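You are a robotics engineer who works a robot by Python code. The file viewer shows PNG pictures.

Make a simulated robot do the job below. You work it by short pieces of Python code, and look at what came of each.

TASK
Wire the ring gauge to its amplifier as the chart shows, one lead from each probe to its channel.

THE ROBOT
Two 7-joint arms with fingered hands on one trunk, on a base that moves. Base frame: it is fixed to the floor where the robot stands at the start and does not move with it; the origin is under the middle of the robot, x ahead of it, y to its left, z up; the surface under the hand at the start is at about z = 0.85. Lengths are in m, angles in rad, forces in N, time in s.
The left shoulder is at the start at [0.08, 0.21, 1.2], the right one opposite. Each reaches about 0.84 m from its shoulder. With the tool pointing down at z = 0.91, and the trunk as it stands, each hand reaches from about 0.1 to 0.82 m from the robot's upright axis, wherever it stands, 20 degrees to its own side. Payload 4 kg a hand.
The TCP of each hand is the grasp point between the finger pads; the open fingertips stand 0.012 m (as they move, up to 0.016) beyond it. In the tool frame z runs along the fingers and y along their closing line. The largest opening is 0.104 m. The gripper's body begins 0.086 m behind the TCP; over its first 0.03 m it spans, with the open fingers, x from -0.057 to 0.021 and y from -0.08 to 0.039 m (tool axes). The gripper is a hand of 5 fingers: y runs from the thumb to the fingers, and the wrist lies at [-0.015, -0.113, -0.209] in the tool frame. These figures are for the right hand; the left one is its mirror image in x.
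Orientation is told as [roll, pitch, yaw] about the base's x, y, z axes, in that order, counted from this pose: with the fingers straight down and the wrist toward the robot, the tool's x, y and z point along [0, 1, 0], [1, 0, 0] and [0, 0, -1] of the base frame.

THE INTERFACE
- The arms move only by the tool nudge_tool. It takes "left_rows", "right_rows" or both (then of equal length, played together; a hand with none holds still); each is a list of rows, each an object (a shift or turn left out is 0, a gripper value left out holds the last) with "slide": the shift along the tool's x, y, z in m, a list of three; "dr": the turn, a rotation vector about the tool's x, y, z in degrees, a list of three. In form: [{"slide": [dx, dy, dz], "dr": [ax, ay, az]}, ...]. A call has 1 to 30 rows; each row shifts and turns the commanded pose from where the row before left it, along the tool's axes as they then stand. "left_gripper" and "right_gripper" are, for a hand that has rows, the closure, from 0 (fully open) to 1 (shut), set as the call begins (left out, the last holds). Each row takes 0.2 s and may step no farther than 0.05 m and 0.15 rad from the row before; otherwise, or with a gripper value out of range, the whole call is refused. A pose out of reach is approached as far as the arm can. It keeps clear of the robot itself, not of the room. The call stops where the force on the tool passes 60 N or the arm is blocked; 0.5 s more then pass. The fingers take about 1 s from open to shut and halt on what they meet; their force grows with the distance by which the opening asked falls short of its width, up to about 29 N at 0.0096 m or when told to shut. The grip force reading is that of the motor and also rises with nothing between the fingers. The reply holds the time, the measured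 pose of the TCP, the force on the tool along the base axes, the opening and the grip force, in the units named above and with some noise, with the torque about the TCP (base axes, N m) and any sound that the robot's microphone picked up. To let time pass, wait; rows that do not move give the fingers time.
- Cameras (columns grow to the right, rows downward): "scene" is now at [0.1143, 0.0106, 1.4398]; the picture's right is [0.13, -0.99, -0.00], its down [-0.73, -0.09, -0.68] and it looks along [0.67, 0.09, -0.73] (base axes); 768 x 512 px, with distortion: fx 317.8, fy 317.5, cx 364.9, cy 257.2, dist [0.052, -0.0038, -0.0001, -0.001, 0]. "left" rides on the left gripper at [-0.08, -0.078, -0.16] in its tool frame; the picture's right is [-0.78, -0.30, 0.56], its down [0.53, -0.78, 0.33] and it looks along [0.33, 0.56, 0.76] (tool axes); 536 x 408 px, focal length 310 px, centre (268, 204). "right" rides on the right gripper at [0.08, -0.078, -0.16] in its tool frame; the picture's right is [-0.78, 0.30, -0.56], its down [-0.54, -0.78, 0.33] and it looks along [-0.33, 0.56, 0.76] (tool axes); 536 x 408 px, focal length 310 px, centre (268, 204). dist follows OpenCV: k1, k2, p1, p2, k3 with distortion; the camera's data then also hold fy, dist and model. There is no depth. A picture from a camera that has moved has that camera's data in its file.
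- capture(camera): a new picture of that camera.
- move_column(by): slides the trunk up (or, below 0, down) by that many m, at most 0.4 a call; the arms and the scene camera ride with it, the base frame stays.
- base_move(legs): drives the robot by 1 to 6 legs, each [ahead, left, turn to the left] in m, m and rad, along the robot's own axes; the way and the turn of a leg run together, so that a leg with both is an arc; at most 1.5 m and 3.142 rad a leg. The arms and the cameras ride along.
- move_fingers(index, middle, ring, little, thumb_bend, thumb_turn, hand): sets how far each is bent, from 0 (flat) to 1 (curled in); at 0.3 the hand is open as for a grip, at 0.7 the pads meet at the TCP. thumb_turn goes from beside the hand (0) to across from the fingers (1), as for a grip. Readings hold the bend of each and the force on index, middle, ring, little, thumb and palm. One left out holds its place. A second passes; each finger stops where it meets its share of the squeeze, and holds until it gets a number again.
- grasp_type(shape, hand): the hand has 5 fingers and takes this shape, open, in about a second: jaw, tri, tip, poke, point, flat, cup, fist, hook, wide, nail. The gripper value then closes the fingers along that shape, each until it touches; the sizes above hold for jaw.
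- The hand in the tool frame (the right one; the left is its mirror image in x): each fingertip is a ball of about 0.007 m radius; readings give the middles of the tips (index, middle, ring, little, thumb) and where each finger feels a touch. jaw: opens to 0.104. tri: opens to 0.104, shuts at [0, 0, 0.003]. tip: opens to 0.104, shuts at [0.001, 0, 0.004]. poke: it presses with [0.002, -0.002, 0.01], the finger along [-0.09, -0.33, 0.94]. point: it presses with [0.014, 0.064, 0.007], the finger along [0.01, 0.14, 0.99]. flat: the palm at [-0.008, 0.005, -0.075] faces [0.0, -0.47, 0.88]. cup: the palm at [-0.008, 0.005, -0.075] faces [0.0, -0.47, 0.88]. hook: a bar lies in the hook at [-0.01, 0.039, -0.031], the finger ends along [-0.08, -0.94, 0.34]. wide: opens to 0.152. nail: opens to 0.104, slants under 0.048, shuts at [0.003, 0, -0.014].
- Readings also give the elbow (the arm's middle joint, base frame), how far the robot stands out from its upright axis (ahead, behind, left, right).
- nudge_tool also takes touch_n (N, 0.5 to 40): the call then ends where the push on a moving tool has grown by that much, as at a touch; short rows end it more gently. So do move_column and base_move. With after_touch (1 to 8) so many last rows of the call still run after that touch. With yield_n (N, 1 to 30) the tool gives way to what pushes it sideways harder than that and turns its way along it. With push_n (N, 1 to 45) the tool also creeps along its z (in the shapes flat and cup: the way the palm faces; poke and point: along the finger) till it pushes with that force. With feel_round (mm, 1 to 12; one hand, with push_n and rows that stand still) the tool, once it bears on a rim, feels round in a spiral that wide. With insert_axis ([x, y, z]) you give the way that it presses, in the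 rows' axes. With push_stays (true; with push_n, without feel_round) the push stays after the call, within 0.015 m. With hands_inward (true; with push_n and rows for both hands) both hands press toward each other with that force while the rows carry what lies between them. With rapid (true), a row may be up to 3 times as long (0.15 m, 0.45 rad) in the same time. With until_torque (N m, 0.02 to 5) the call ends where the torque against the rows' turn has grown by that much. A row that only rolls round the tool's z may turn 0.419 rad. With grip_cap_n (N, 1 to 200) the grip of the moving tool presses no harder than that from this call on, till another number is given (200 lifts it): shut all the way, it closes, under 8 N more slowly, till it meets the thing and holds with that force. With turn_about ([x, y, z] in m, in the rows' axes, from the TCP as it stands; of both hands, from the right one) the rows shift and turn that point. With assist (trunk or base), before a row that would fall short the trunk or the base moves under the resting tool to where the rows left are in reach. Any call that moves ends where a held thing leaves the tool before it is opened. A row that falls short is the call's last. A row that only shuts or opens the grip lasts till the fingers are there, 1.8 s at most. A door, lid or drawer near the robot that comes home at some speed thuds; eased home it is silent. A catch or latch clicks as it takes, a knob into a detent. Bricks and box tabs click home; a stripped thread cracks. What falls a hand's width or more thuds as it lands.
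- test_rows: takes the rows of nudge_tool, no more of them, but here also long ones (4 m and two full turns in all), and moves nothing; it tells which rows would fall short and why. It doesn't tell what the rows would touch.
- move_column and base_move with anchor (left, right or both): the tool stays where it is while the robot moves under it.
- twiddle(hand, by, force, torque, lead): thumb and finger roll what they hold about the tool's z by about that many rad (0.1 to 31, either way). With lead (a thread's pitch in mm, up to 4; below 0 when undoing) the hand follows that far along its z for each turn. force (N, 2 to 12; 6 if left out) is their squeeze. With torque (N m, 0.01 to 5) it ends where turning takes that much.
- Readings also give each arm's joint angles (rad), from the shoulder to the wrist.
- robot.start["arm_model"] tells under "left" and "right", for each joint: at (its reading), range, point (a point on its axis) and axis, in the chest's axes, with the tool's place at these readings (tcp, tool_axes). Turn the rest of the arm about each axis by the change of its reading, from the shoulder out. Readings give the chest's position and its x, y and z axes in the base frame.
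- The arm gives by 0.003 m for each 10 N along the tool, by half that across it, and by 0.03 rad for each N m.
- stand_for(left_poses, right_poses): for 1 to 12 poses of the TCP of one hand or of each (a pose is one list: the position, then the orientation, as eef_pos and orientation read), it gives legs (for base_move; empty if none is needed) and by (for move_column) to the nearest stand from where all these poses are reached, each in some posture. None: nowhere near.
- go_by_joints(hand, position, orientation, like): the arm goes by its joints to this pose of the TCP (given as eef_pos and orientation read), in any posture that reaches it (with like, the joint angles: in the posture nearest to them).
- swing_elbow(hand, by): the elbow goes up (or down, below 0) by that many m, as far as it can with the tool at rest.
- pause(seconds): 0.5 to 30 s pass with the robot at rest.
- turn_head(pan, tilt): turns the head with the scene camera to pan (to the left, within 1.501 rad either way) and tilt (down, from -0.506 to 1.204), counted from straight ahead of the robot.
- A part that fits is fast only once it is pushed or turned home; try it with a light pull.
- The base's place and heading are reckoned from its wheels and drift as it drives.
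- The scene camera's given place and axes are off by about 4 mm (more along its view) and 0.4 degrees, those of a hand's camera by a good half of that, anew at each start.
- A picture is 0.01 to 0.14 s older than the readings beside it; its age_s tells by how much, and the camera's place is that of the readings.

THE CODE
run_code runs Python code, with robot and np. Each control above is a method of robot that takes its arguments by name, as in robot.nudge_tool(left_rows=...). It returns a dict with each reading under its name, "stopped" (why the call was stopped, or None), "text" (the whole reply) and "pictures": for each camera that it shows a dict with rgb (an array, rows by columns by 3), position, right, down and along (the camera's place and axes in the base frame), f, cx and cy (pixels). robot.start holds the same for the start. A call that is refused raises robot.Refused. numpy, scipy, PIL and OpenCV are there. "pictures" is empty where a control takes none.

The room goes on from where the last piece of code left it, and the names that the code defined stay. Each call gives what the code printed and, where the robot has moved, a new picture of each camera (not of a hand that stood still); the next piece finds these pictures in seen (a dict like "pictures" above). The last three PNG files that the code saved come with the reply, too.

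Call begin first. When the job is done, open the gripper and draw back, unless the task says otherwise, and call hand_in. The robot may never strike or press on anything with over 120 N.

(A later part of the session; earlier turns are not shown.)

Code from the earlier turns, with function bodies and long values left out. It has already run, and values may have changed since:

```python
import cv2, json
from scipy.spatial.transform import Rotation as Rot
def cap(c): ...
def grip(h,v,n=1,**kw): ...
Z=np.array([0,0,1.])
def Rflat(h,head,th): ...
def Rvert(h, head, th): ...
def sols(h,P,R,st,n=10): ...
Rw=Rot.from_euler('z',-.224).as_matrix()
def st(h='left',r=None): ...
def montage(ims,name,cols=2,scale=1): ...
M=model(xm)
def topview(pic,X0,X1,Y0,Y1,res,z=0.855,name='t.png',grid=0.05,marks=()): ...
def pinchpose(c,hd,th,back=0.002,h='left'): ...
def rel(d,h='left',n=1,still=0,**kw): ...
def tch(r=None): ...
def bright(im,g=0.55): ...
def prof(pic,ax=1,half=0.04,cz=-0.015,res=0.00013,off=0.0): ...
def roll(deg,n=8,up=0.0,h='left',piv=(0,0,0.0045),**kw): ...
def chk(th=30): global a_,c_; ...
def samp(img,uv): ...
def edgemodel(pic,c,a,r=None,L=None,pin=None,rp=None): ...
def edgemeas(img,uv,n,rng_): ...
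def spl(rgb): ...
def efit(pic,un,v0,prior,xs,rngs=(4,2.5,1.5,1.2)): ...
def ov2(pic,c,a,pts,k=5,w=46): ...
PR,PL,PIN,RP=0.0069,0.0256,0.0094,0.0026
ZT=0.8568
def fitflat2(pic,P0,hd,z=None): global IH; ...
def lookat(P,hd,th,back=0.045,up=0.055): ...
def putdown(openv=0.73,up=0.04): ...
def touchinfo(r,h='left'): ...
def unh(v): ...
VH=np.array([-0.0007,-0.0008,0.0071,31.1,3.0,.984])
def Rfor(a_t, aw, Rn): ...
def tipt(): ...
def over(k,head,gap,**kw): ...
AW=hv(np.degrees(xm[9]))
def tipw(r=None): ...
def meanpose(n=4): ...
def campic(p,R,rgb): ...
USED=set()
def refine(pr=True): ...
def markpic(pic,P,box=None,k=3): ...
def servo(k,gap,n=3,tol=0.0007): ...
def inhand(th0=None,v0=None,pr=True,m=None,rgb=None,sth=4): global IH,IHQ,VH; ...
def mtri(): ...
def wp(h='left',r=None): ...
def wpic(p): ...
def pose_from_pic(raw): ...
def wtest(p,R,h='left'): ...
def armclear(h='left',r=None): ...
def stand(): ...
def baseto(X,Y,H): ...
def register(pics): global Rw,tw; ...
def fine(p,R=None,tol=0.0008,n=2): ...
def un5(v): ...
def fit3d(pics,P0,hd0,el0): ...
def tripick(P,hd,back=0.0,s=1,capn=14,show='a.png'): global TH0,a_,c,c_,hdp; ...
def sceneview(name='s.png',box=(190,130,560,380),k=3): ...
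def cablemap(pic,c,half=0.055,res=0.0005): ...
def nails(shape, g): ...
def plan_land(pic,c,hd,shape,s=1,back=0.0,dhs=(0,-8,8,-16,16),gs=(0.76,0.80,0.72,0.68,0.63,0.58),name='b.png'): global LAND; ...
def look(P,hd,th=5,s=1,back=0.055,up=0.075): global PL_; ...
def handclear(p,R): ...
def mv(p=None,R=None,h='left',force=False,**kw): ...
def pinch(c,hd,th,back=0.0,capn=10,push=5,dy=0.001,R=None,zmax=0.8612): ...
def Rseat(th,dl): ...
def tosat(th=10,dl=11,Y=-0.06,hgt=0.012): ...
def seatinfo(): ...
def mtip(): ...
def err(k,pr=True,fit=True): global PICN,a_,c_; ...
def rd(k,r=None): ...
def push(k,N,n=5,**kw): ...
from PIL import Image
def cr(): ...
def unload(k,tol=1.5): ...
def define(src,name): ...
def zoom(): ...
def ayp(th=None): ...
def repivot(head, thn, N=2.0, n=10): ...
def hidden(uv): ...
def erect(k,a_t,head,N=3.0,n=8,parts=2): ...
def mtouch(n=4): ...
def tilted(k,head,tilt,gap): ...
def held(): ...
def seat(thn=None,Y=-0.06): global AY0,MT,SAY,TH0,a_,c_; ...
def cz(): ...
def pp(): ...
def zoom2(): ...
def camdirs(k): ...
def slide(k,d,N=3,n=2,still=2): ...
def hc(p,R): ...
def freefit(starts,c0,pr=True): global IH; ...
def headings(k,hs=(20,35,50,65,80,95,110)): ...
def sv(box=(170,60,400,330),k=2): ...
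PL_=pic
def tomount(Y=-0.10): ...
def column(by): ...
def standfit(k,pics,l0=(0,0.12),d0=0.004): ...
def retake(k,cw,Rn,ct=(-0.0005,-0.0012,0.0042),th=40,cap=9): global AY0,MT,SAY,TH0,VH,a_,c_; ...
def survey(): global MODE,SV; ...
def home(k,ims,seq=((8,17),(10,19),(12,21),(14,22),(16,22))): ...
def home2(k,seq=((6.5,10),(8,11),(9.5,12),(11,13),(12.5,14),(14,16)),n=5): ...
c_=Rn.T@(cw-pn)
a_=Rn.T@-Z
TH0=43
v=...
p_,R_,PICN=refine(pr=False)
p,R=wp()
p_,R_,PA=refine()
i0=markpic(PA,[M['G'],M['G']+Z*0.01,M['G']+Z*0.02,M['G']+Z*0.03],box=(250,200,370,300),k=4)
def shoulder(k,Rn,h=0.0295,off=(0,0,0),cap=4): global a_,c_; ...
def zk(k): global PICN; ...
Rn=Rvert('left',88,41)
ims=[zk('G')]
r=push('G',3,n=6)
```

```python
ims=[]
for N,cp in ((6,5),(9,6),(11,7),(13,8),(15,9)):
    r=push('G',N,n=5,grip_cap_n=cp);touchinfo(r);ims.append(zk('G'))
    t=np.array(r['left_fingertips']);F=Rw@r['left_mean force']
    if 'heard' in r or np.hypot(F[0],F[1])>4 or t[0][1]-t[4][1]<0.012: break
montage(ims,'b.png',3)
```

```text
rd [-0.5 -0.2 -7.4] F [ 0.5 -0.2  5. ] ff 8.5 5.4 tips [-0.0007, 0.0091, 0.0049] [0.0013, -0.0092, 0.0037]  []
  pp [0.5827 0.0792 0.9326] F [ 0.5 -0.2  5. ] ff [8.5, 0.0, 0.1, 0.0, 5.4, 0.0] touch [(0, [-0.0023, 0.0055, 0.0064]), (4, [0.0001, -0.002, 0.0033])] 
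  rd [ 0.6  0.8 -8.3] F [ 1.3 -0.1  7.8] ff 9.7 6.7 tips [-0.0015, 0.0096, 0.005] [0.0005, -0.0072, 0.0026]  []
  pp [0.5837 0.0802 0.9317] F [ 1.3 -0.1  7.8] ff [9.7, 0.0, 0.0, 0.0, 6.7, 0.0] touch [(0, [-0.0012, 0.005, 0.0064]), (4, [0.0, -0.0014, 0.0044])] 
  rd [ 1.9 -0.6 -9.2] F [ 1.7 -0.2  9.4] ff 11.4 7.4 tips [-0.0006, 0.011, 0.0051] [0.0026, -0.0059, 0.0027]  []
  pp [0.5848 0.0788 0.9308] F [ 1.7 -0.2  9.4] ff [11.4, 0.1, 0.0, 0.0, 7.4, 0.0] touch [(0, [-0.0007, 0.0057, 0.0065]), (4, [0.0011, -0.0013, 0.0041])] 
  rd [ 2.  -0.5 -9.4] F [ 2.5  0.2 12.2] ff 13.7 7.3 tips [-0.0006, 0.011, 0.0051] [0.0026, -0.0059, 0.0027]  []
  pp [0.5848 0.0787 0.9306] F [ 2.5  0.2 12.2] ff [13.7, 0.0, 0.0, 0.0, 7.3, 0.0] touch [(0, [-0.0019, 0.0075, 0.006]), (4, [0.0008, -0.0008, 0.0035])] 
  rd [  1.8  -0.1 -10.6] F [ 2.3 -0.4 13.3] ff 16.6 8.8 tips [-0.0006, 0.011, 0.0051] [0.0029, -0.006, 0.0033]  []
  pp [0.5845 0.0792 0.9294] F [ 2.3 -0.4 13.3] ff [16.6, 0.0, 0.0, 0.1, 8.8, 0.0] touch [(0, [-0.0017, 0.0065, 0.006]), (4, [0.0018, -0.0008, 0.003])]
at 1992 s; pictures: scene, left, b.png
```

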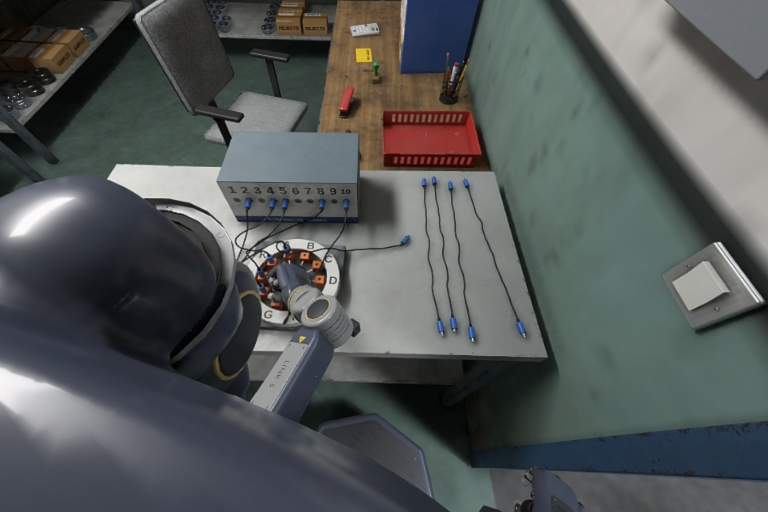

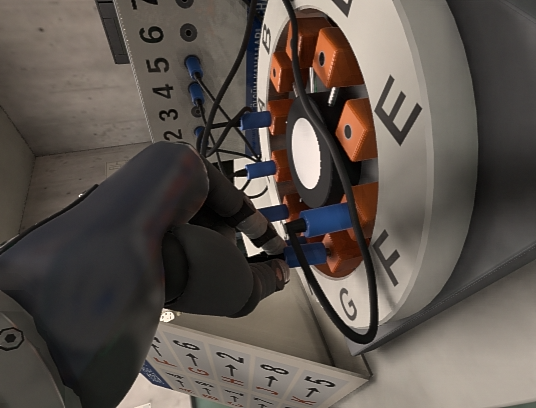

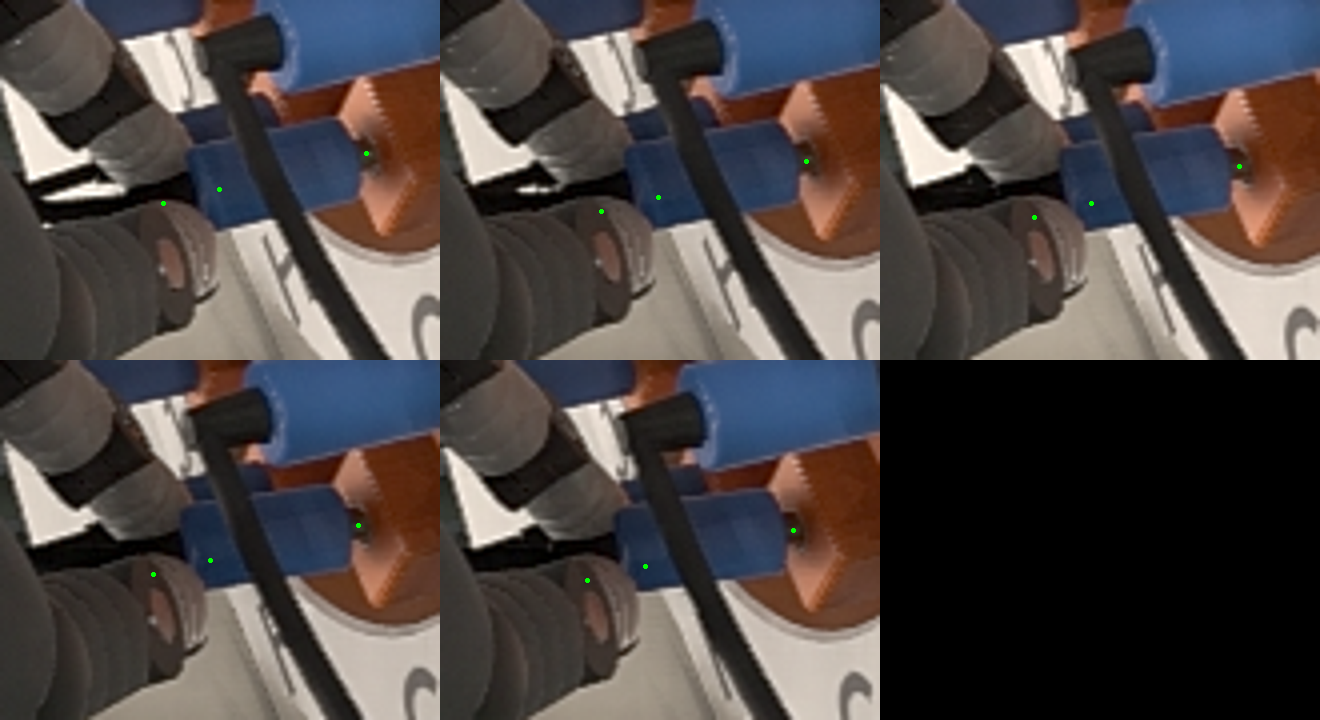

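```python
ims=[];v,u=camdirs('G')
for i in range(5):
    r=slide('G',-wp()[1][:,1]*[1,1,0]*0.002,N=13,n=2,still=2);touchinfo(r);ims.append(zk('G'))
    t=np.array(r['left_fingertips']);F=Rw@r['left_mean force']
    if 'heard' in r or np.hypot(F[0],F[1])>6 or t[0][1]-t[4][1]<0.012: break
montage(ims,'b.png',3)
```

```text
rd [ -1.3  -0.5 -14. ] F [ 2.4 -0.6  9.9] ff 14.1 8.1 tips [-0.0006, 0.011, 0.0051] [0.0023, -0.0063, 0.0031]  [('heard', 'snap')]
  pp [0.5816 0.0788 0.926 ] F [ 2.4 -0.6  9.9] ff [14.1, 0.0, 0.0, 0.0, 8.1, 0.0] touch [(0, [-0.0016, 0.0064, 0.0058]), (4, [0.0015, -0.0011, 0.0027])]
at 1993 s; pictures: scene, b.png
```

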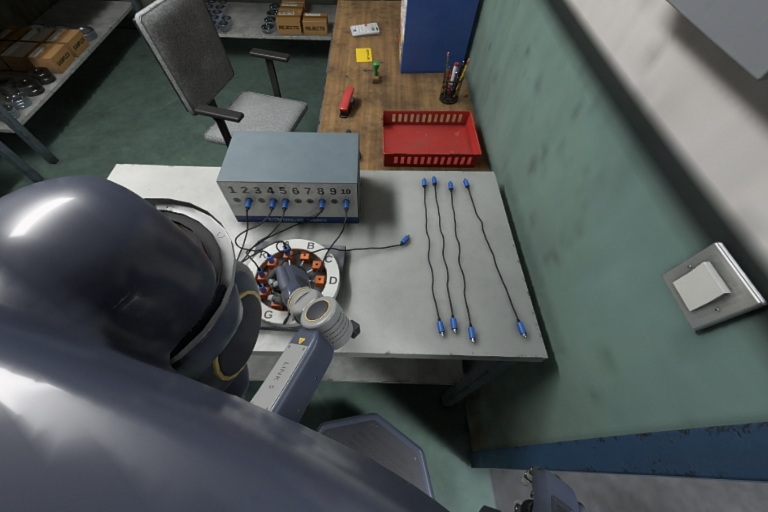

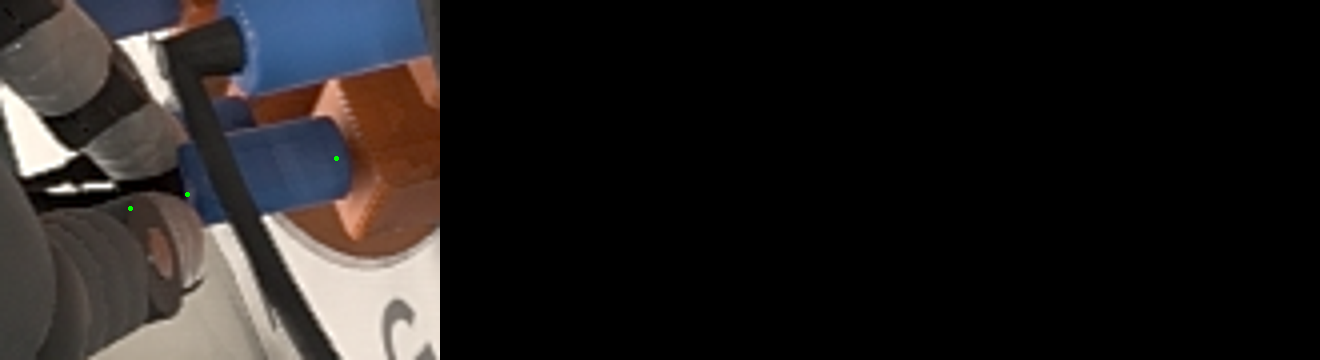

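```python
letgo('G',0.80)
mv([0.66,0.03,1.05],Rflat('left',-95,-10),q=True);grip('left',0.76,n=1)
p_,R_,SV=refine();topview(SV,0.52,0.88,-0.30,0.22,0.0006,z=0.89,name='t.png')
mv([0.72,-0.12,1.02],Rflat('left',-70,8),q=True)
c,hd=look([0.79,-0.235,ZT],-55,th=8)
Image.fromarray(IH).save('b.png')
```

```text
rd [ -3.3  -0.2 -10.9] F [ 1.5 -0.2  0.7] ff 11.1 8.4 tips [-0.0006, 0.0087, 0.0054] [0.0022, -0.006, 0.003]  []
  t 1999.7 gap 0.0201 ff [0.0, 0.0, 0.1, 0.0, 0.1, 0.1] touch [] tips [0.0, 0.0181, 0.004] [-0.0003, -0.0178, 0.0034] F [-0.8  0.7  0.1]
refine ['B', 'C', 'D', 'E', 6, 7, 9] [ 0.0002 -0.     -0.0002  0.0002 -0.      0.0012] res 0.21
flat [ 0.7964 -0.23    0.8568] hd -36.7 (50, 0.16)
at 2007 s; pictures: scene, left, t.png, b.png
```

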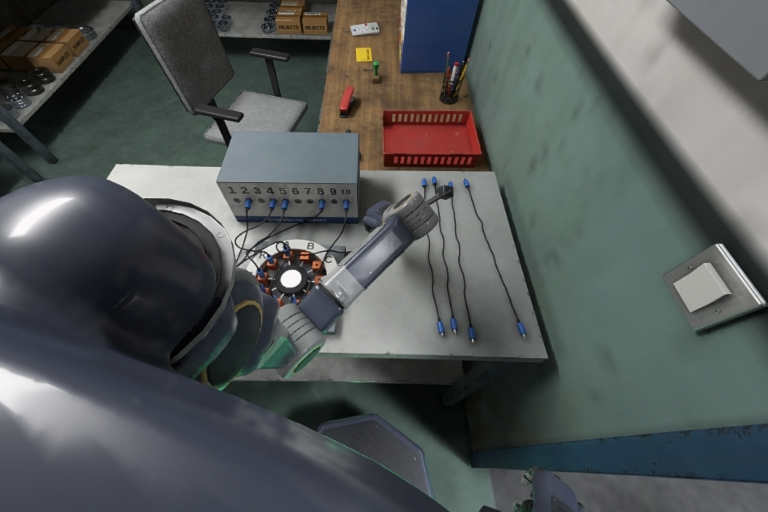

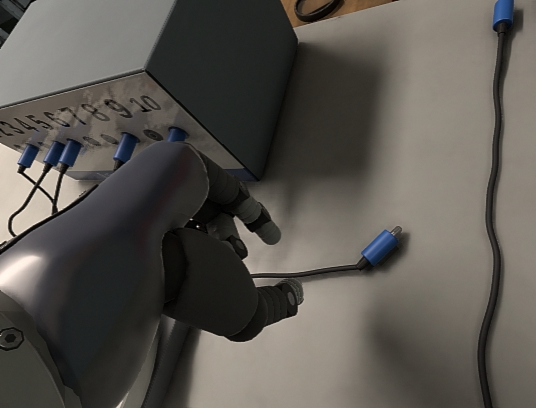

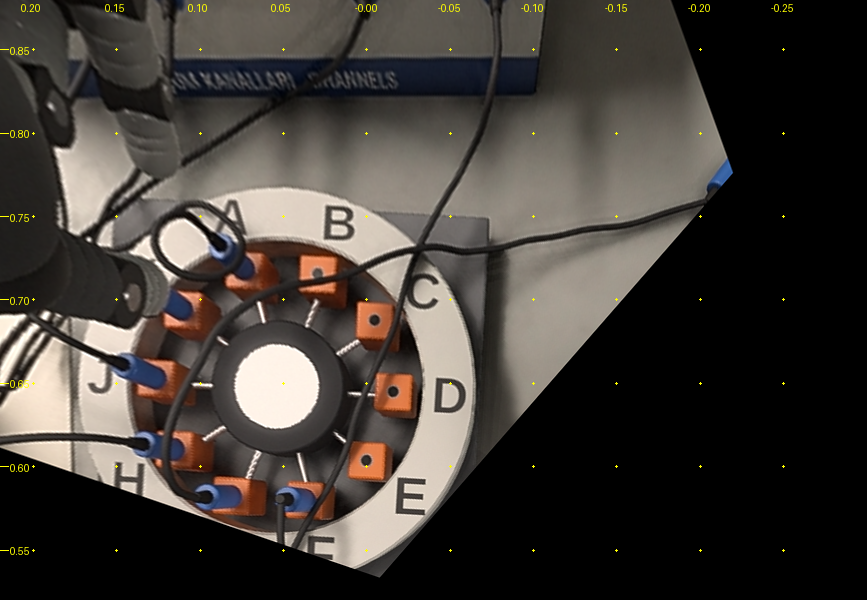

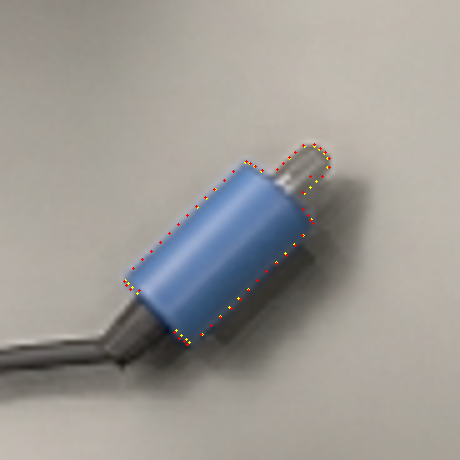

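```python
p,R=pinchpose(c,hd,8);print(wtest(p-Z*0.005,R))
c,hd=look(c,hd,th=8,back=0.045,up=0.06)
```

```text
every row is in reach
flat [ 0.7971 -0.2293  0.8568] hd -36.9 (53, 0.09)
at 2008 s; pictures: scene, left
```

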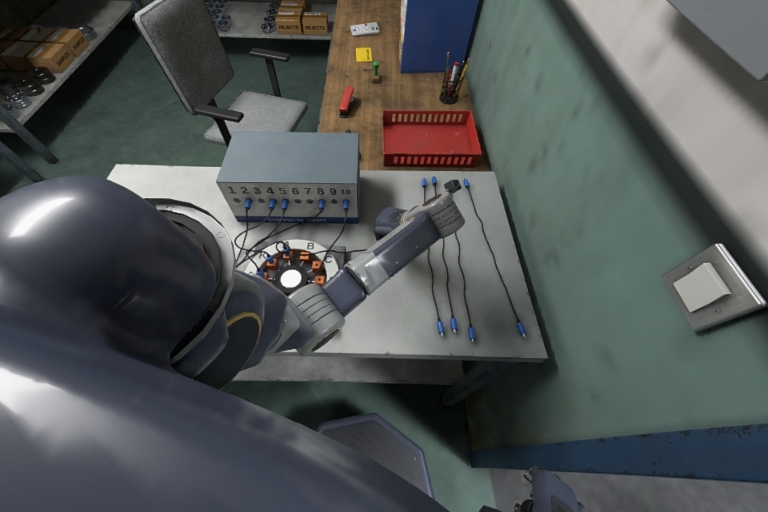

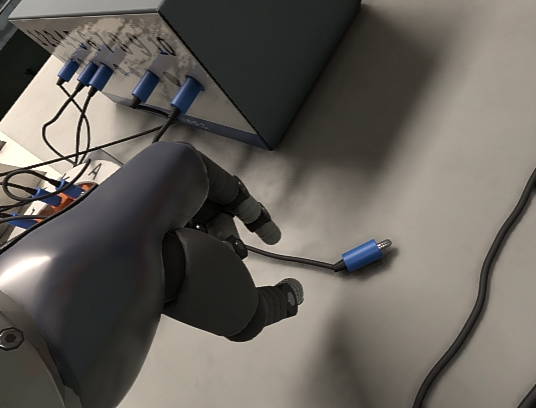

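```python
pick(c,hd,g=0.76);i0=IH
tomount(-0.02)
seatedge(37,0.0)
```

```text
pp [ 0.7961 -0.2281  0.8594] F [-0.5 -0.1  4.3] ff [0.0, 0.0, 0.0, 0.0, 4.7, 0.0] touch [(4, [0.0056, -0.0229, 0.0102])] 
  off [ 0.     -0.0002  0.    ]
  pp [ 0.795  -0.2283  0.8592] F [-0.7 -0.8  5.2] ff [7.7, 0.0, 0.0, 0.0, 11.1, 0.0] touch [(0, [-0.0009, 0.0062, 0.0053]), (4, [0.0026, -0.01, 0.0068])] 
  pp [ 0.7947 -0.2268  0.8708] F [0.1 0.3 0.5] ff [8.1, 0.1, 0.0, 0.1, 8.0, 0.0] touch [(0, [-0.0007, 0.0061, 0.0049]), (4, [0.0, -0.0082, 0.0052])] 
inhand c [-0.0017 -0.0017  0.0077] th 9.2 ay -1.5 k 0.999 ahead 0.0015 lat [ 0.0001 -0.0005  0.0007] (41, 0.11) tip [-0.0236 -0.0023  0.0112]
inhand c [-0.0022 -0.0022  0.0071] th 5.8 ay -2.3 k 1.001 ahead 0.0004 lat [-0.     -0.0005 -0.0006] (37, 0.13) tip [-0.0243 -0.0031  0.0093]
  pp [0.8609 0.0023 1.0195] F [-0.2  0.5  0.5] ff [3.8, 0.1, 0.0, 0.1, 4.0, 0.0] touch [(0, [-0.0011, 0.0048, 0.0052]), (4, [-0.0005, -0.0084, 0.0052])] stopped in row 8 (left hand): the force on the tool changed by as much as was asked; the c
  pp [0.8601 0.0033 1.0165] F [ 0.3 -0.5  1.4] ff [4.4, 0.0, 0.0, 0.0, 4.0, 0.0] touch [(0, [-0.0004, 0.0047, 0.0047]), (4, [-0.0006, -0.0084, 0.0053])] 
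  pp [0.8608 0.0033 1.0187] F [ 1.4 -0.3  1.3] ff [4.3, 0.0, 0.1, 0.0, 4.1, 0.0] touch [(0, [-0.0017, 0.0046, 0.005]), (4, [-0.0006, -0.0082, 0.005])] 
  pp [0.86   0.0033 1.0189] F [-0.3  0.5  1.5] ff [4.0, 0.0, 0.1, 0.0, 4.0, 0.0] touch [(0, [-0.0011, 0.0062, 0.0052]), (4, [0.0001, -0.0064, 0.0045])] 
inhand c [-0.0028 -0.0026  0.0061] th 37.7 ay 0.3 k 1.002 ahead 0.0023 lat [-0.0004 -0.002  -0.0004] (38, 0.17) tip [-0.0203 -0.0025  0.0197]
  plug at [ 0.8575 -0.0006  1.0179] [ 0.0027 -0.9999 -0.0105]
  pp [0.8596 0.0033 1.0171] F [ 0.4 -0.5  3.7] ff [5.5, 0.0, 0.1, 0.1, 4.2, 0.0] touch [(0, [-0.0003, 0.0065, 0.0044]), (4, [0.0003, -0.007, 0.0047])] 
  pp [0.8601 0.0039 1.0176] F [ 0.6 -0.8  5.6] ff [6.4, 0.0, 0.0, 0.0, 4.2, 0.0] touch [(0, [-0.0006, 0.0077, 0.0062]), (4, [-0.0006, -0.0064, 0.0041])] 
  pp [0.86   0.004  1.0175] F [ 0.6 -0.6  7.3] ff [9.0, 0.0, 0.1, 0.0, 4.1, 0.1] touch [(0, [0.002, 0.0091, 0.0069]), (4, [-0.0007, -0.0067, 0.0043])] 
  t 2037.3 gap 0.0042 ff [7.4, 0.0, 0.0, 0.0, 7.4, 0.0] touch [(0, [-0.0002, 0.0064, 0.0045]), (4, [0.0012, -0.0086, 0.0052])] tips [-0.0009, 0.0102, 0.0053] [0.0, -0.0142, 0.0039] F [-0.1 -0.6 -0.4]
MT [ 0.0004 -0.0008  0.005 ] [-0.0004 -0.0017  0.005 ]
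inhand c [-0.0018 -0.002   0.0085] th 40.1 ay -0.5 k 0.999 ahead 0.0039 lat [ 0.0008 -0.0012  0.001 ] (36, 0.19) tip [-0.0187 -0.0022  0.0228]
at 2039 s; pictures: scene, left, b.png
```

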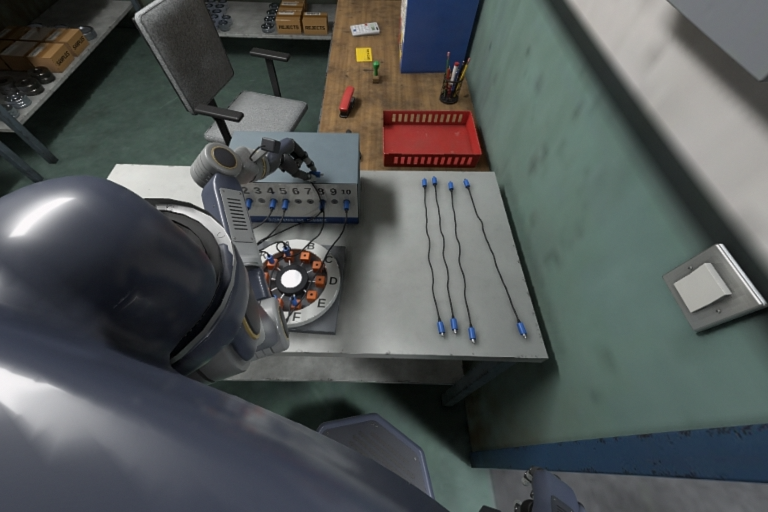

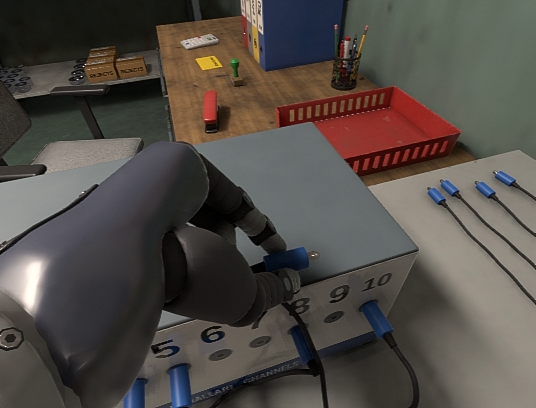

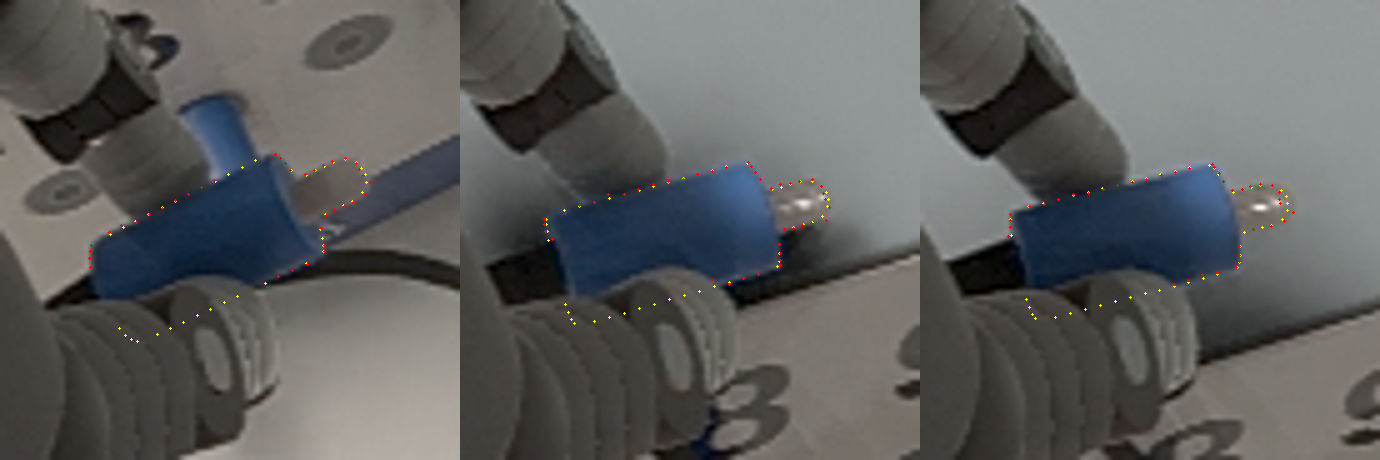

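```python
MODE='s'
p,R=over(6,0,0.0);print(handclear(p+AW*0.009,R)[:3])
mv([0.80,0.01,1.07],q=True);held()
mv([0.80,0.14,1.24],Rflat('left',-45,20),step=0.025,q=True);held()
mv([0.81,0.24,1.20],Rflat('left',-20,25),step=0.025,q=True);held()
mv([0.80,0.22,1.05],Rflat('left',-10,30),step=0.025,q=True);held()
mv([0.785,0.15,1.01],Rflat('left',0,35),step=0.025,q=True);held()
mv([0.78,0.06,1.0],Rflat('left',0,37),step=0.025,q=True);held()
mv(*over(6,0,0.035)); MT=mtouch(3).mean(0); tch(); err(6)
Image.fromarray(markpic(PICN,[M[j] for j in range(1,11)],box=(220,130,460,380))).save('b.png')
```

```text
[(0.0013, 'plug5', 'iDIP'), (0.0163, 'amp', 'iDIP'), (0.0195, 'plug8', 'tIP')]
l t 2052.0 stop None p [0.7904 0.0572 0.9475] z [ 0.64  0.   -0.77] F [ 1.1  0.1 -0.4] gap 0.0033 gf 6.8 clr (0.215, 'table') el [0.36 0.03 1.05] q [ 1.01  0.06 -0.69  1.63 -0.8  -1.31  2.16]
  t 2052.8 gap 0.0033 ff [8.1, 0.0, 0.0, 0.0, 8.1, 0.0] touch [(0, [0.0001, 0.006, 0.0045]), (4, [0.0002, -0.0082, 0.0047])] tips [-0.0009, 0.0102, 0.0053] [-0.0003, -0.0139, 0.0036] F [ 0.1 -0.4 -0.3]
  tip-hole mm [-34.8   0.1  -0. ] axis [ 0.999 -0.035  0.022] th 38.6 ay -1.8 (36, 0.17) by readings [-32.9  -0.3  -0.2]
at 2053 s; pictures: scene, left, b.png
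```

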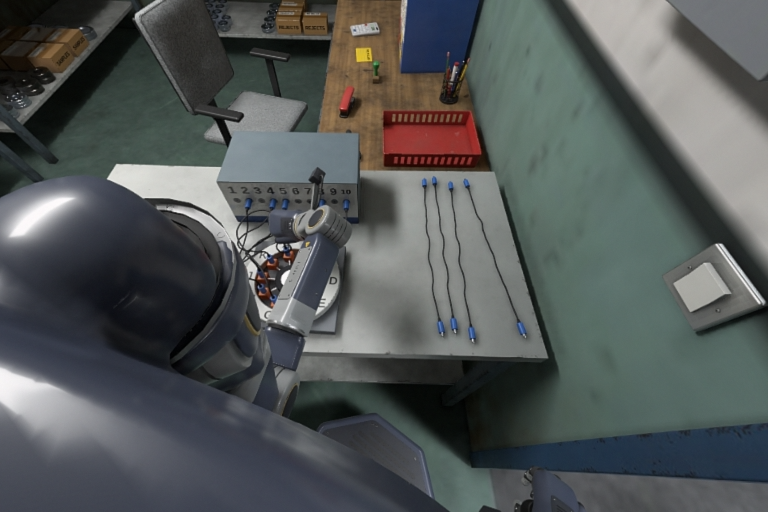

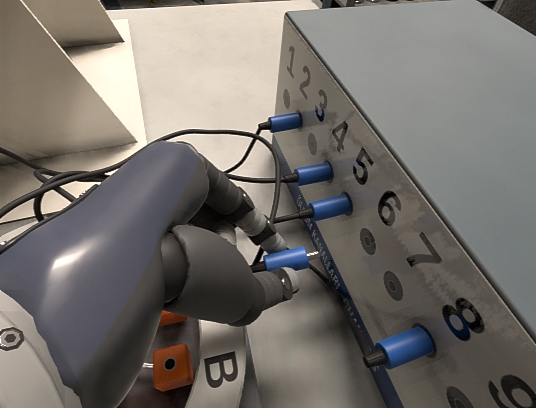

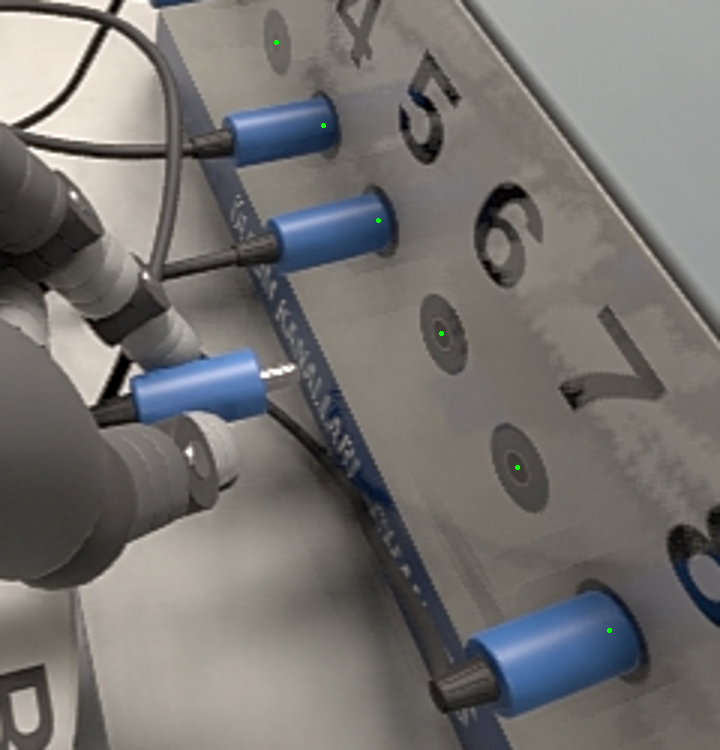

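```python
ROLL=0
def over(k,head,gap,**kw):
    aw=-Z if isinstance(k,str) else AW
    Rn=Rvert('left',head,VH[3]) if isinstance(k,str) else Rot.from_rotvec(AW*np.radians(ROLL)).as_matrix()@Rflat('left',0,VH[3])
    R=Rfor(a_,aw,Rn);return M[k]-aw*gap-R@tipt(),R
U0=set(USED)
for k,extra in ((6,[]),(9,[6]),(1,[6,9]),(7,[6,9,1]),(3,[6,9,1,7])):
    USED.update(extra);print(k)
    for ROLL in (-10,0,8,15,22):
        p,R=over(k,0,0.0);print('  ',ROLL,handclear(p+AW*0.009,R)[:3],[(round(float(x[0]),2)) for x in sols('left',p,R,stand(),4)[:1]])
    USED.clear();USED.update(U0)
ROLL=0
```

```text
6
   -10 [(-0.0058, 'plug5', 'iDIP'), (0.0163, 'amp', 'iDIP'), (0.0173, 'plug4', 'iDIP')] [0.71]
   0 [(-0.0002, 'plug5', 'iDIP'), (0.0163, 'amp', 'iDIP'), (0.0189, 'plug8', 'tIP')] [0.63]
   8 [(0.0042, 'plug5', 'iDIP'), (0.0148, 'plug8', 'tIP'), (0.0163, 'amp', 'iDIP')] [0.41]
   15 [(0.008, 'plug5', 'iDIP'), (0.012, 'plug8', 'tIP'), (0.0163, 'amp', 'iDIP')] [0.64]
   22 [(0.0102, 'plug8', 'tIP'), (0.0117, 'plug5', 'iDIP'), (0.0164, 'amp', 'iDIP')] [0.69]
9
   -10 [(-0.0058, 'plug8', 'iDIP'), (0.0065, 'plug10', 'tIP'), (0.0167, 'amp', 'iDIP')] [0.71]
   0 [(-0.0002, 'plug8', 'iDIP'), (0.0009, 'plug10', 'tIP'), (0.0167, 'amp', 'iDIP')] [0.53]
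   8 [(-0.0036, 'plug10', 'tIP'), (0.0042, 'plug8', 'iDIP'), (0.0167, 'amp', 'iDIP')] [0.46]
   15 [(-0.0073, 'plug10', 'tIP'), (0.008, 'plug8', 'iDIP'), (0.0167, 'amp', 'iDIP')] [0.31]
   22 [(-0.0103, 'plug10', 'tIP'), (0.0117, 'plug8', 'iDIP'), (0.0167, 'amp', 'iDIP')] [0.76]
1
   -10 [(0.0065, 'plug2', 'tIP'), (0.0158, 'amp', 'iDIP'), (0.027, 'chart', 'wrist')] [0.2]
   0 [(0.0009, 'plug2', 'tIP'), (0.0157, 'amp', 'iDIP'), (0.0487, 'plug4', 'tIP')] [0.24]
   8 [(-0.0036, 'plug2', 'tIP'), (0.0157, 'amp', 'iDIP'), (0.0438, 'plug4', 'tMP')] [0.51]
   15 [(-0.0073, 'plug2', 'tIP'), (0.0157, 'amp', 'iDIP'), (0.0375, 'plug4', 'tMP')] [0.07]
   22 [(-0.0103, 'plug2', 'tIP'), (0.0157, 'amp', 'iDIP'), (0.0317, 'plug4', 'tMP')] [0.04]
7
   -10 [(-0.0058, 'plug6', 'iDIP'), (0.0065, 'plug8', 'tIP'), (0.0164, 'amp', 'iDIP')] [0.77]
   0 [(-0.0002, 'plug6', 'iDIP'), (0.0009, 'plug8', 'tIP'), (0.0165, 'amp', 'iDIP')] [0.49]
   8 [(-0.0036, 'plug8', 'tIP'), (0.0042, 'plug6', 'iDIP'), (0.0148, 'plug9', 'tIP')] [0.7]
   15 [(-0.0073, 'plug8', 'tIP'), (0.008, 'plug6', 'iDIP'), (0.012, 'plug9', 'tIP')] [0.54]
   22 [(-0.0103, 'plug8', 'tIP'), (0.0102, 'plug9', 'tIP'), (0.0117, 'plug6', 'iDIP')] [0.4]
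3
   -10 [(-0.0058, 'plug2', 'iDIP'), (0.0065, 'plug4', 'tIP'), (0.0159, 'amp', 'iDIP')] [0.15]
   0 [(-0.0002, 'plug2', 'iDIP'), (0.0009, 'plug4', 'tIP'), (0.0159, 'amp', 'iDIP')] [0.2]
   8 [(-0.0036, 'plug4', 'tIP'), (0.0042, 'plug2', 'iDIP'), (0.0148, 'plug5', 'tIP')] [0.31]
   15 [(-0.0073, 'plug4', 'tIP'), (0.008, 'plug2', 'iDIP'), (0.012, 'plug5', 'tIP')] [0.67]
   22 [(-0.0103, 'plug4', 'tIP'), (0.0102, 'plug5', 'tIP'), (0.0117, 'plug2', 'iDIP')] [0.72]
at 2053 s; pictures: none, as the robot has not moved
```

```python
ROLL=12;TH0=(TH0+VH[3])/2
mv(*over(6,0,0.030),q=True);MT=mtouch(3).mean(0);err(6)
def home(k,ims,seq=((8,13),(10,16),(12,19),(14,21))):
    for N,cp in seq:
        r=push(k,N,n=5,grip_cap_n=cp)
        if 'heard' in r: break
        t=np.array(r['left_fingertips'])
        if t[0][1]-t[4][1]<0.0155: print('  pinch collapsed');unload(k);break
        if abs(t[4][0]-t[0][0])>0.0075: print('  scissored');break
    ok='snap' in str(r.get('heard'))
    ims.append(cv2.resize(bright(cap('left')['rgb'][215:305,240:340],0.75),(400,360),interpolation=cv2.INTER_CUBIC))
    return ok
r=plugin(6,0);st()
```

```text
tip-hole mm [-30.5   2.9  -2.2] axis [ 1.    -0.01   0.002] th 38.5 ay -2.5 (36, 0.17) by readings [-28.5   1.5  -1.6]
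  tip-hole mm [-17.3   1.    0.7] axis [ 1.    -0.022  0.019] th 37.3 ay -3.0 (37, 0.24) by readings [-15.4   0.7   1.2]
  tip-hole mm [-8.6  0.7 -0.6] axis [ 1.     0.002 -0.004] th 37.6 ay -2.7 (37, 0.14) by readings [-8.4 -0.9 -0.4]
  tip-hole mm [-3.4 -0.1 -0.4] axis [ 1.     0.007 -0.018] th 38.4 ay -2.6 (35, 0.15) by readings [-2.3 -1.1  0.5]
  rd [ 2.8 -0.4 -2. ] F [-1.5  0.6 -0. ] ff 9.2 7.9 tips [-0.0009, 0.0113, 0.0053] [-0.0003, -0.0139, 0.0036]  []
  middle: view 2.0 across -0.8 depth 1.5 mm; lean across 2.9, th 37.8 (37, 0.17)
  rd [ 4.5 -1.5 -1.4] F [-3.   1.2  0.4] ff 11.1 9.5 tips [-0.0009, 0.0113, 0.0053] [0.0004, -0.0122, 0.004]  []
  middle: view 0.2 across -0.1 depth 2.4 mm; lean across 1.7, th 36.2 (32, 0.16)
  rd [ 4.8 -1.4 -1.6] F [-4.3  1.3  0.5] ff 11.1 9.5 tips [-0.0009, 0.0113, 0.0053] [0.0004, -0.0122, 0.004]  []
  middle: view 0.3 across -0.2 depth 2.3 mm; lean across 1.7, th 35.4 (34, 0.2)
  rd [ 5.3 -1.7 -1.8] F [-4.2  1.4  0.4] ff 11.1 9.8 tips [-0.0009, 0.0113, 0.0053] [0.0002, -0.0133, 0.0044]  []
  middle: view 1.9 across -0.3 depth 3.6 mm; lean across 1.8, th 38.4 (33, 0.23)
  rd [ 7.2 -2.1 -0.5] F [-4.5  1.1  0.9] ff 15.0 13.7 tips [-0.0009, 0.0113, 0.0053] [0.0012, -0.012, 0.0034]  []
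  rd [ 8.9 -2.3 -1.5] F [-7.9  0.7  1.2] ff 17.2 15.6 tips [-0.0009, 0.0113, 0.0053] [0.0012, -0.012, 0.0034]  []
  rd [10.4 -2.5  0.9] F [-9.5  0.7  1.4] ff 20.7 18.6 tips [-0.0009, 0.0113, 0.0053] [0.0003, -0.0109, 0.0026]  []
  rd [14.  -1.   0.1] F [-10.6   1.3   1.7] ff 22.7 20.8 tips [-0.0015, 0.0099, 0.0045] [0.0003, -0.0109, 0.0026]  [('heard', 'snap')]
     ['heard: snap']
SNAPPED
l t 2070.1 stop None p [0.8369 0.0539 0.9502] z [ 0.6   0.2  -0.77] F [-11.8   0.8   2.7] gap 0.0031 gf 21.2 clr (0.16, 'amp') el [0.45 0.05 1.06] q [ 0.86  0.36 -0.8   1.31 -0.8  -1.53  2.31]
at 2070 s; pictures: scene, left, b.png
```

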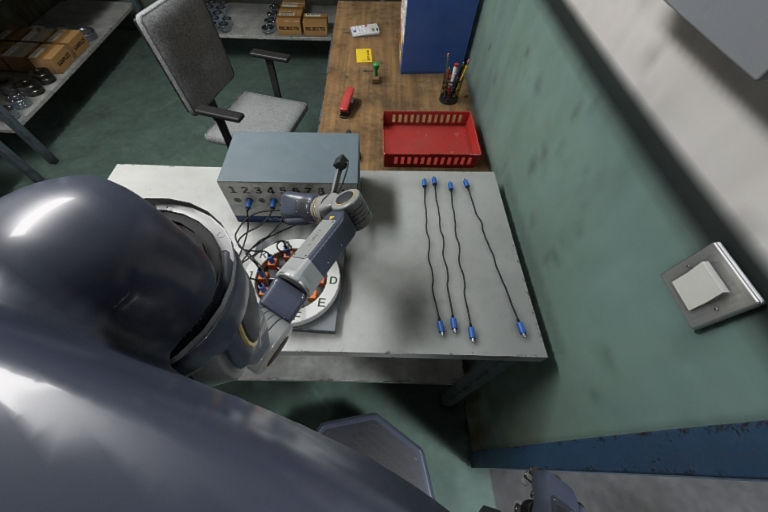

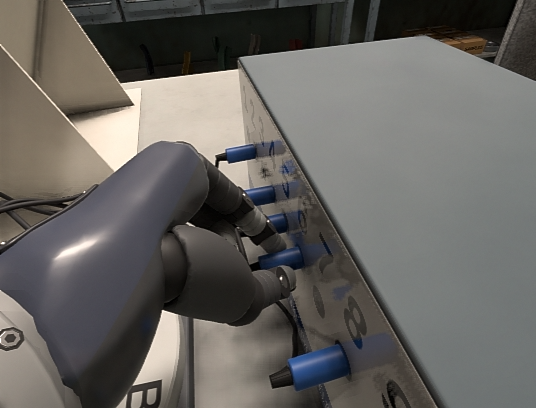

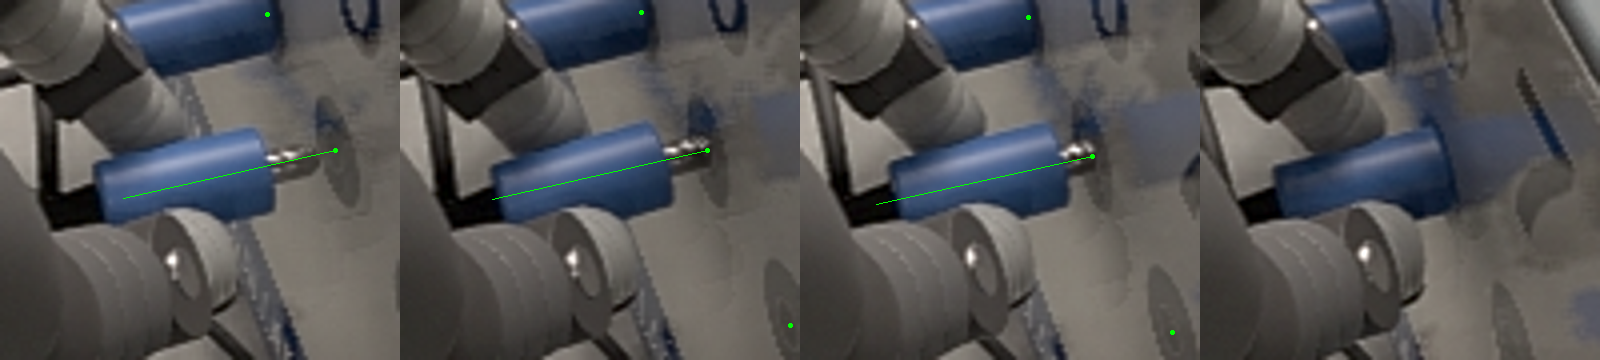

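```python
letgo(6,0.83);ROLL=0; survey(); print(USED)
```

```text
rd [11.6 -2.2 -1.5] F [0.7 1.5 1.2] ff 21.8 19.6 tips [-0.0015, 0.0099, 0.0045] [-0.0008, -0.0119, 0.0029]  []
  t 2077.4 gap 0.017 ff [0.0, 0.1, 0.0, 0.0, 0.0, 0.0] touch [] tips [-0.0004, 0.0164, 0.0047] [-0.0024, -0.0169, 0.0035] F [0.5 0.2 0.5]
refine ['C', 'D', 'E', 3, 7, 9] [ 0.      0.0014 -0.0002  0.0015  0.0005  0.0004] res 0.17
{2, 4, 5, 6, 'H', 'A', 8, 10, 'G', 'F', 'K', 'J'}
at 2083 s; pictures: scene, left, t.png
```

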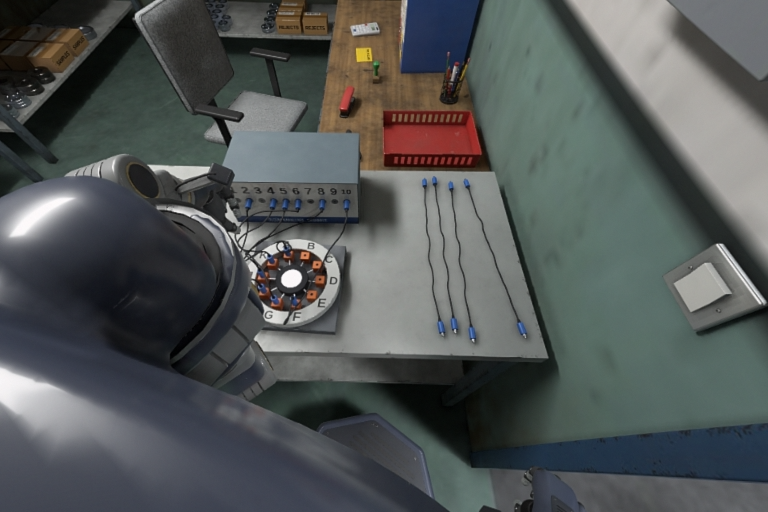

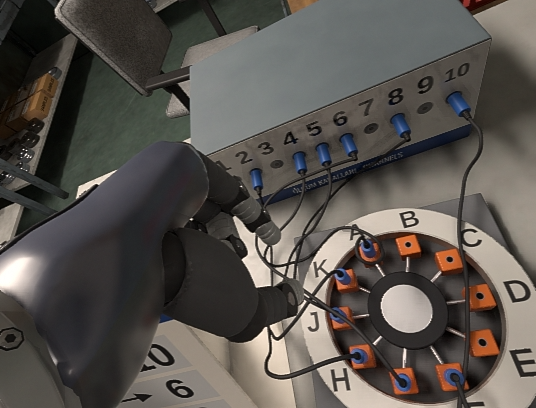

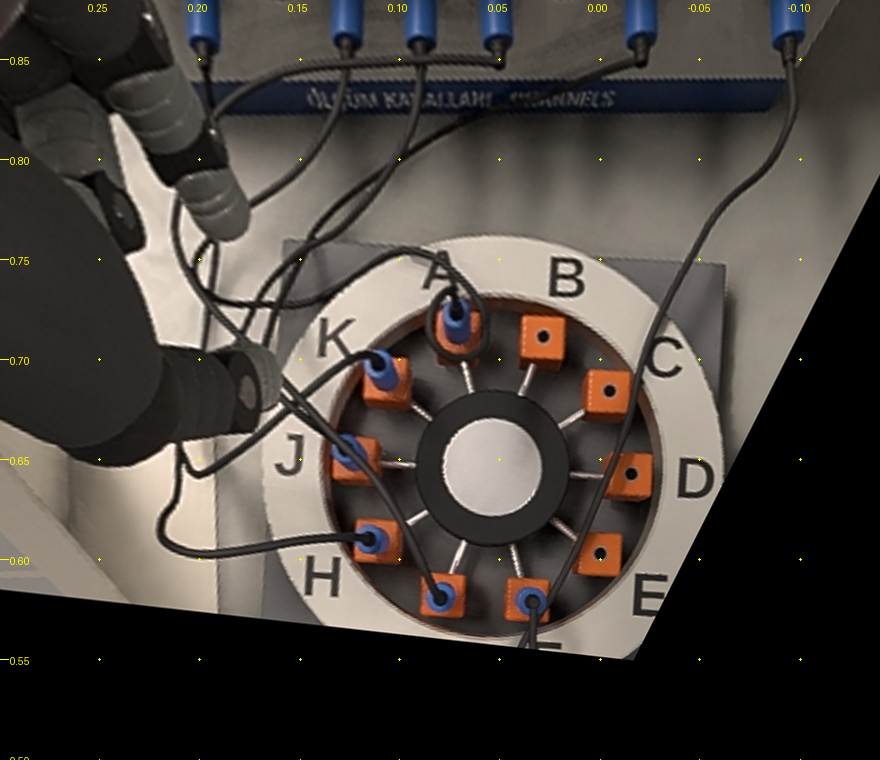

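```python
mv([0.64,-0.05,1.05],Rflat('left',-120,8),q=True)
mv([0.61,-0.20,1.0],Rflat('left',-160,8),q=True)
c,hd=look([0.545,-0.30,ZT],-180,th=8);st()
topview(PL_,0.48,0.70,-0.50,-0.22,0.0005,z=ZT,name='t.png',marks=[c])
print(plan_land(PL_,c,hd,'tip',back=0.002))
montage([IH,LAND],'b.png',2)
p,R=pinchpose(c,hd,8);print(wtest(p-Z*0.005,R))
```

```text
flat [ 0.5428 -0.3067  0.8568] hd -176.1 (43, 0.19)
l t 2089.7 stop None p [ 0.6015 -0.306   0.9336] z [-0.13 -0.   -0.99] F [-0.   0.4  0.5] gap 0.023 gf 0.1 clr (0.22, 'table') el [0.47 0.04 1.07] q [ 0.7   0.41 -0.99  1.52  0.84 -1.3  -0.64]
land: clear 14.3 mm heading -176.1 closure 0.76
(np.float64(-176.06287839947777), 0.76, np.float64(0.014300349646075091))
every row is in reach
at 2090 s; pictures: scene, left, t.png, b.png
```

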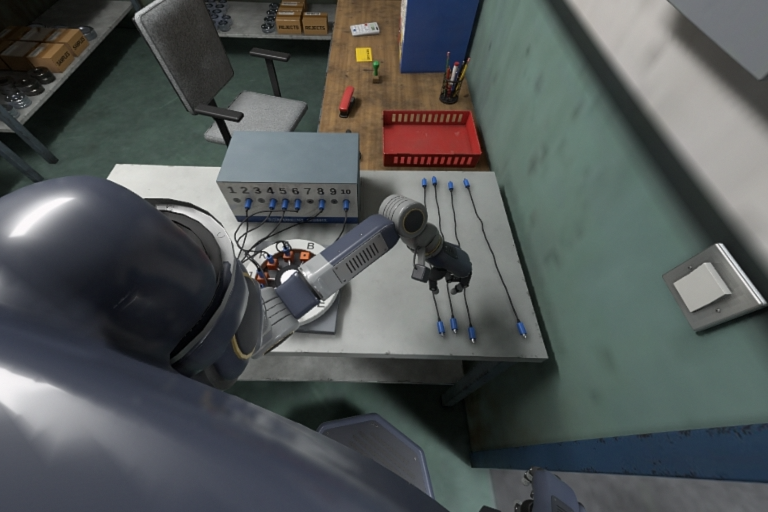

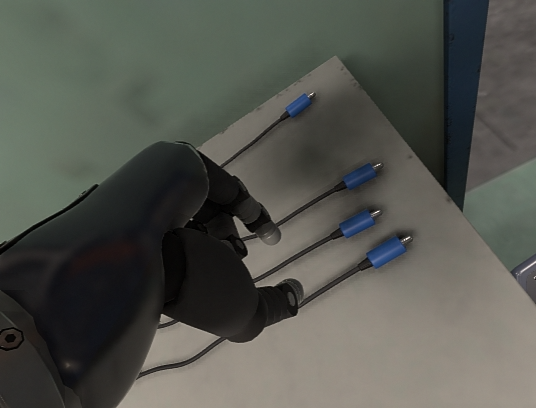

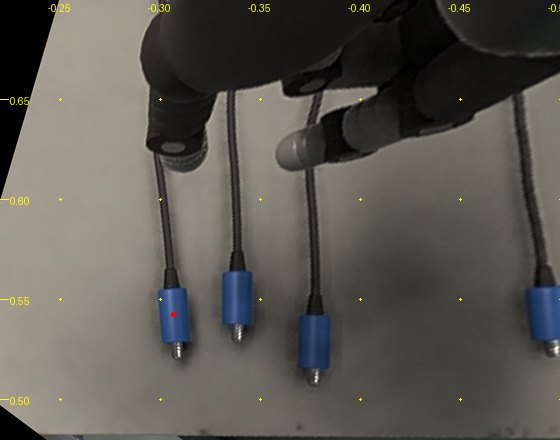

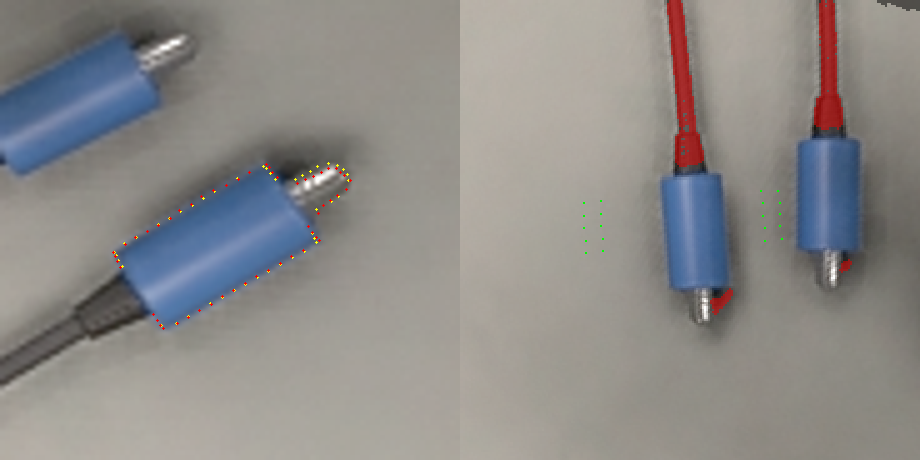

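```python
pick(c,hd,g=0.83);i0=IH
mv([0.51,-0.25,0.91],step=0.02,q=True);held()
mv([0.45,-0.21,0.96],Rflat('left',-175,10),step=0.02,q=True);held()
mv([0.375,-0.24,0.98],Rflat('left',-165,12),step=0.02);held()
Image.fromarray(i0).save('b.png');sceneview()
```

```text
pp [ 0.5441 -0.309   0.8581] F [-0.3 -0.6  3.5] ff [0.0, 0.1, 0.1, 0.0, 3.5, 0.0] touch [(4, [0.0064, -0.0176, 0.0104])] 
  off [-0.0005 -0.0017  0.    ]
  pp [ 0.5443 -0.3088  0.8584] F [-0.4  0.9  3.5] ff [7.0, 0.1, 0.1, 0.0, 10.0, 0.1] touch [(0, [-0.0012, 0.0062, 0.004]), (4, [0.0022, -0.0102, 0.0055])] 
  pp [ 0.546  -0.3088  0.8703] F [0.  0.2 0.1] ff [7.2, 0.0, 0.0, 0.1, 6.9, 0.0] touch [(0, [-0.0008, 0.006, 0.0048]), (4, [0.0002, -0.0077, 0.0036])] 
inhand c [-0.0017 -0.0018  0.0064] th 2.3 ay -4.4 k 0.999 ahead 0.0015 lat [ 0.0001 -0.0007  0.0008] (29, 0.3) tip [-0.0238 -0.0035  0.0073]
l t 2103.9 stop None p [ 0.3735 -0.2371  0.9805] z [-0.2  -0.05 -0.98] F [-0.  -0.1 -0.5] gap 0.0099 gf 3.6 clr (0.34, 'table') el [0.16 0.06 1.13] q [ 0.42 -0.7  -0.65  2.3   0.15 -1.3  -0.65]
at 2104 s; pictures: scene, left, b.png, s.png
```

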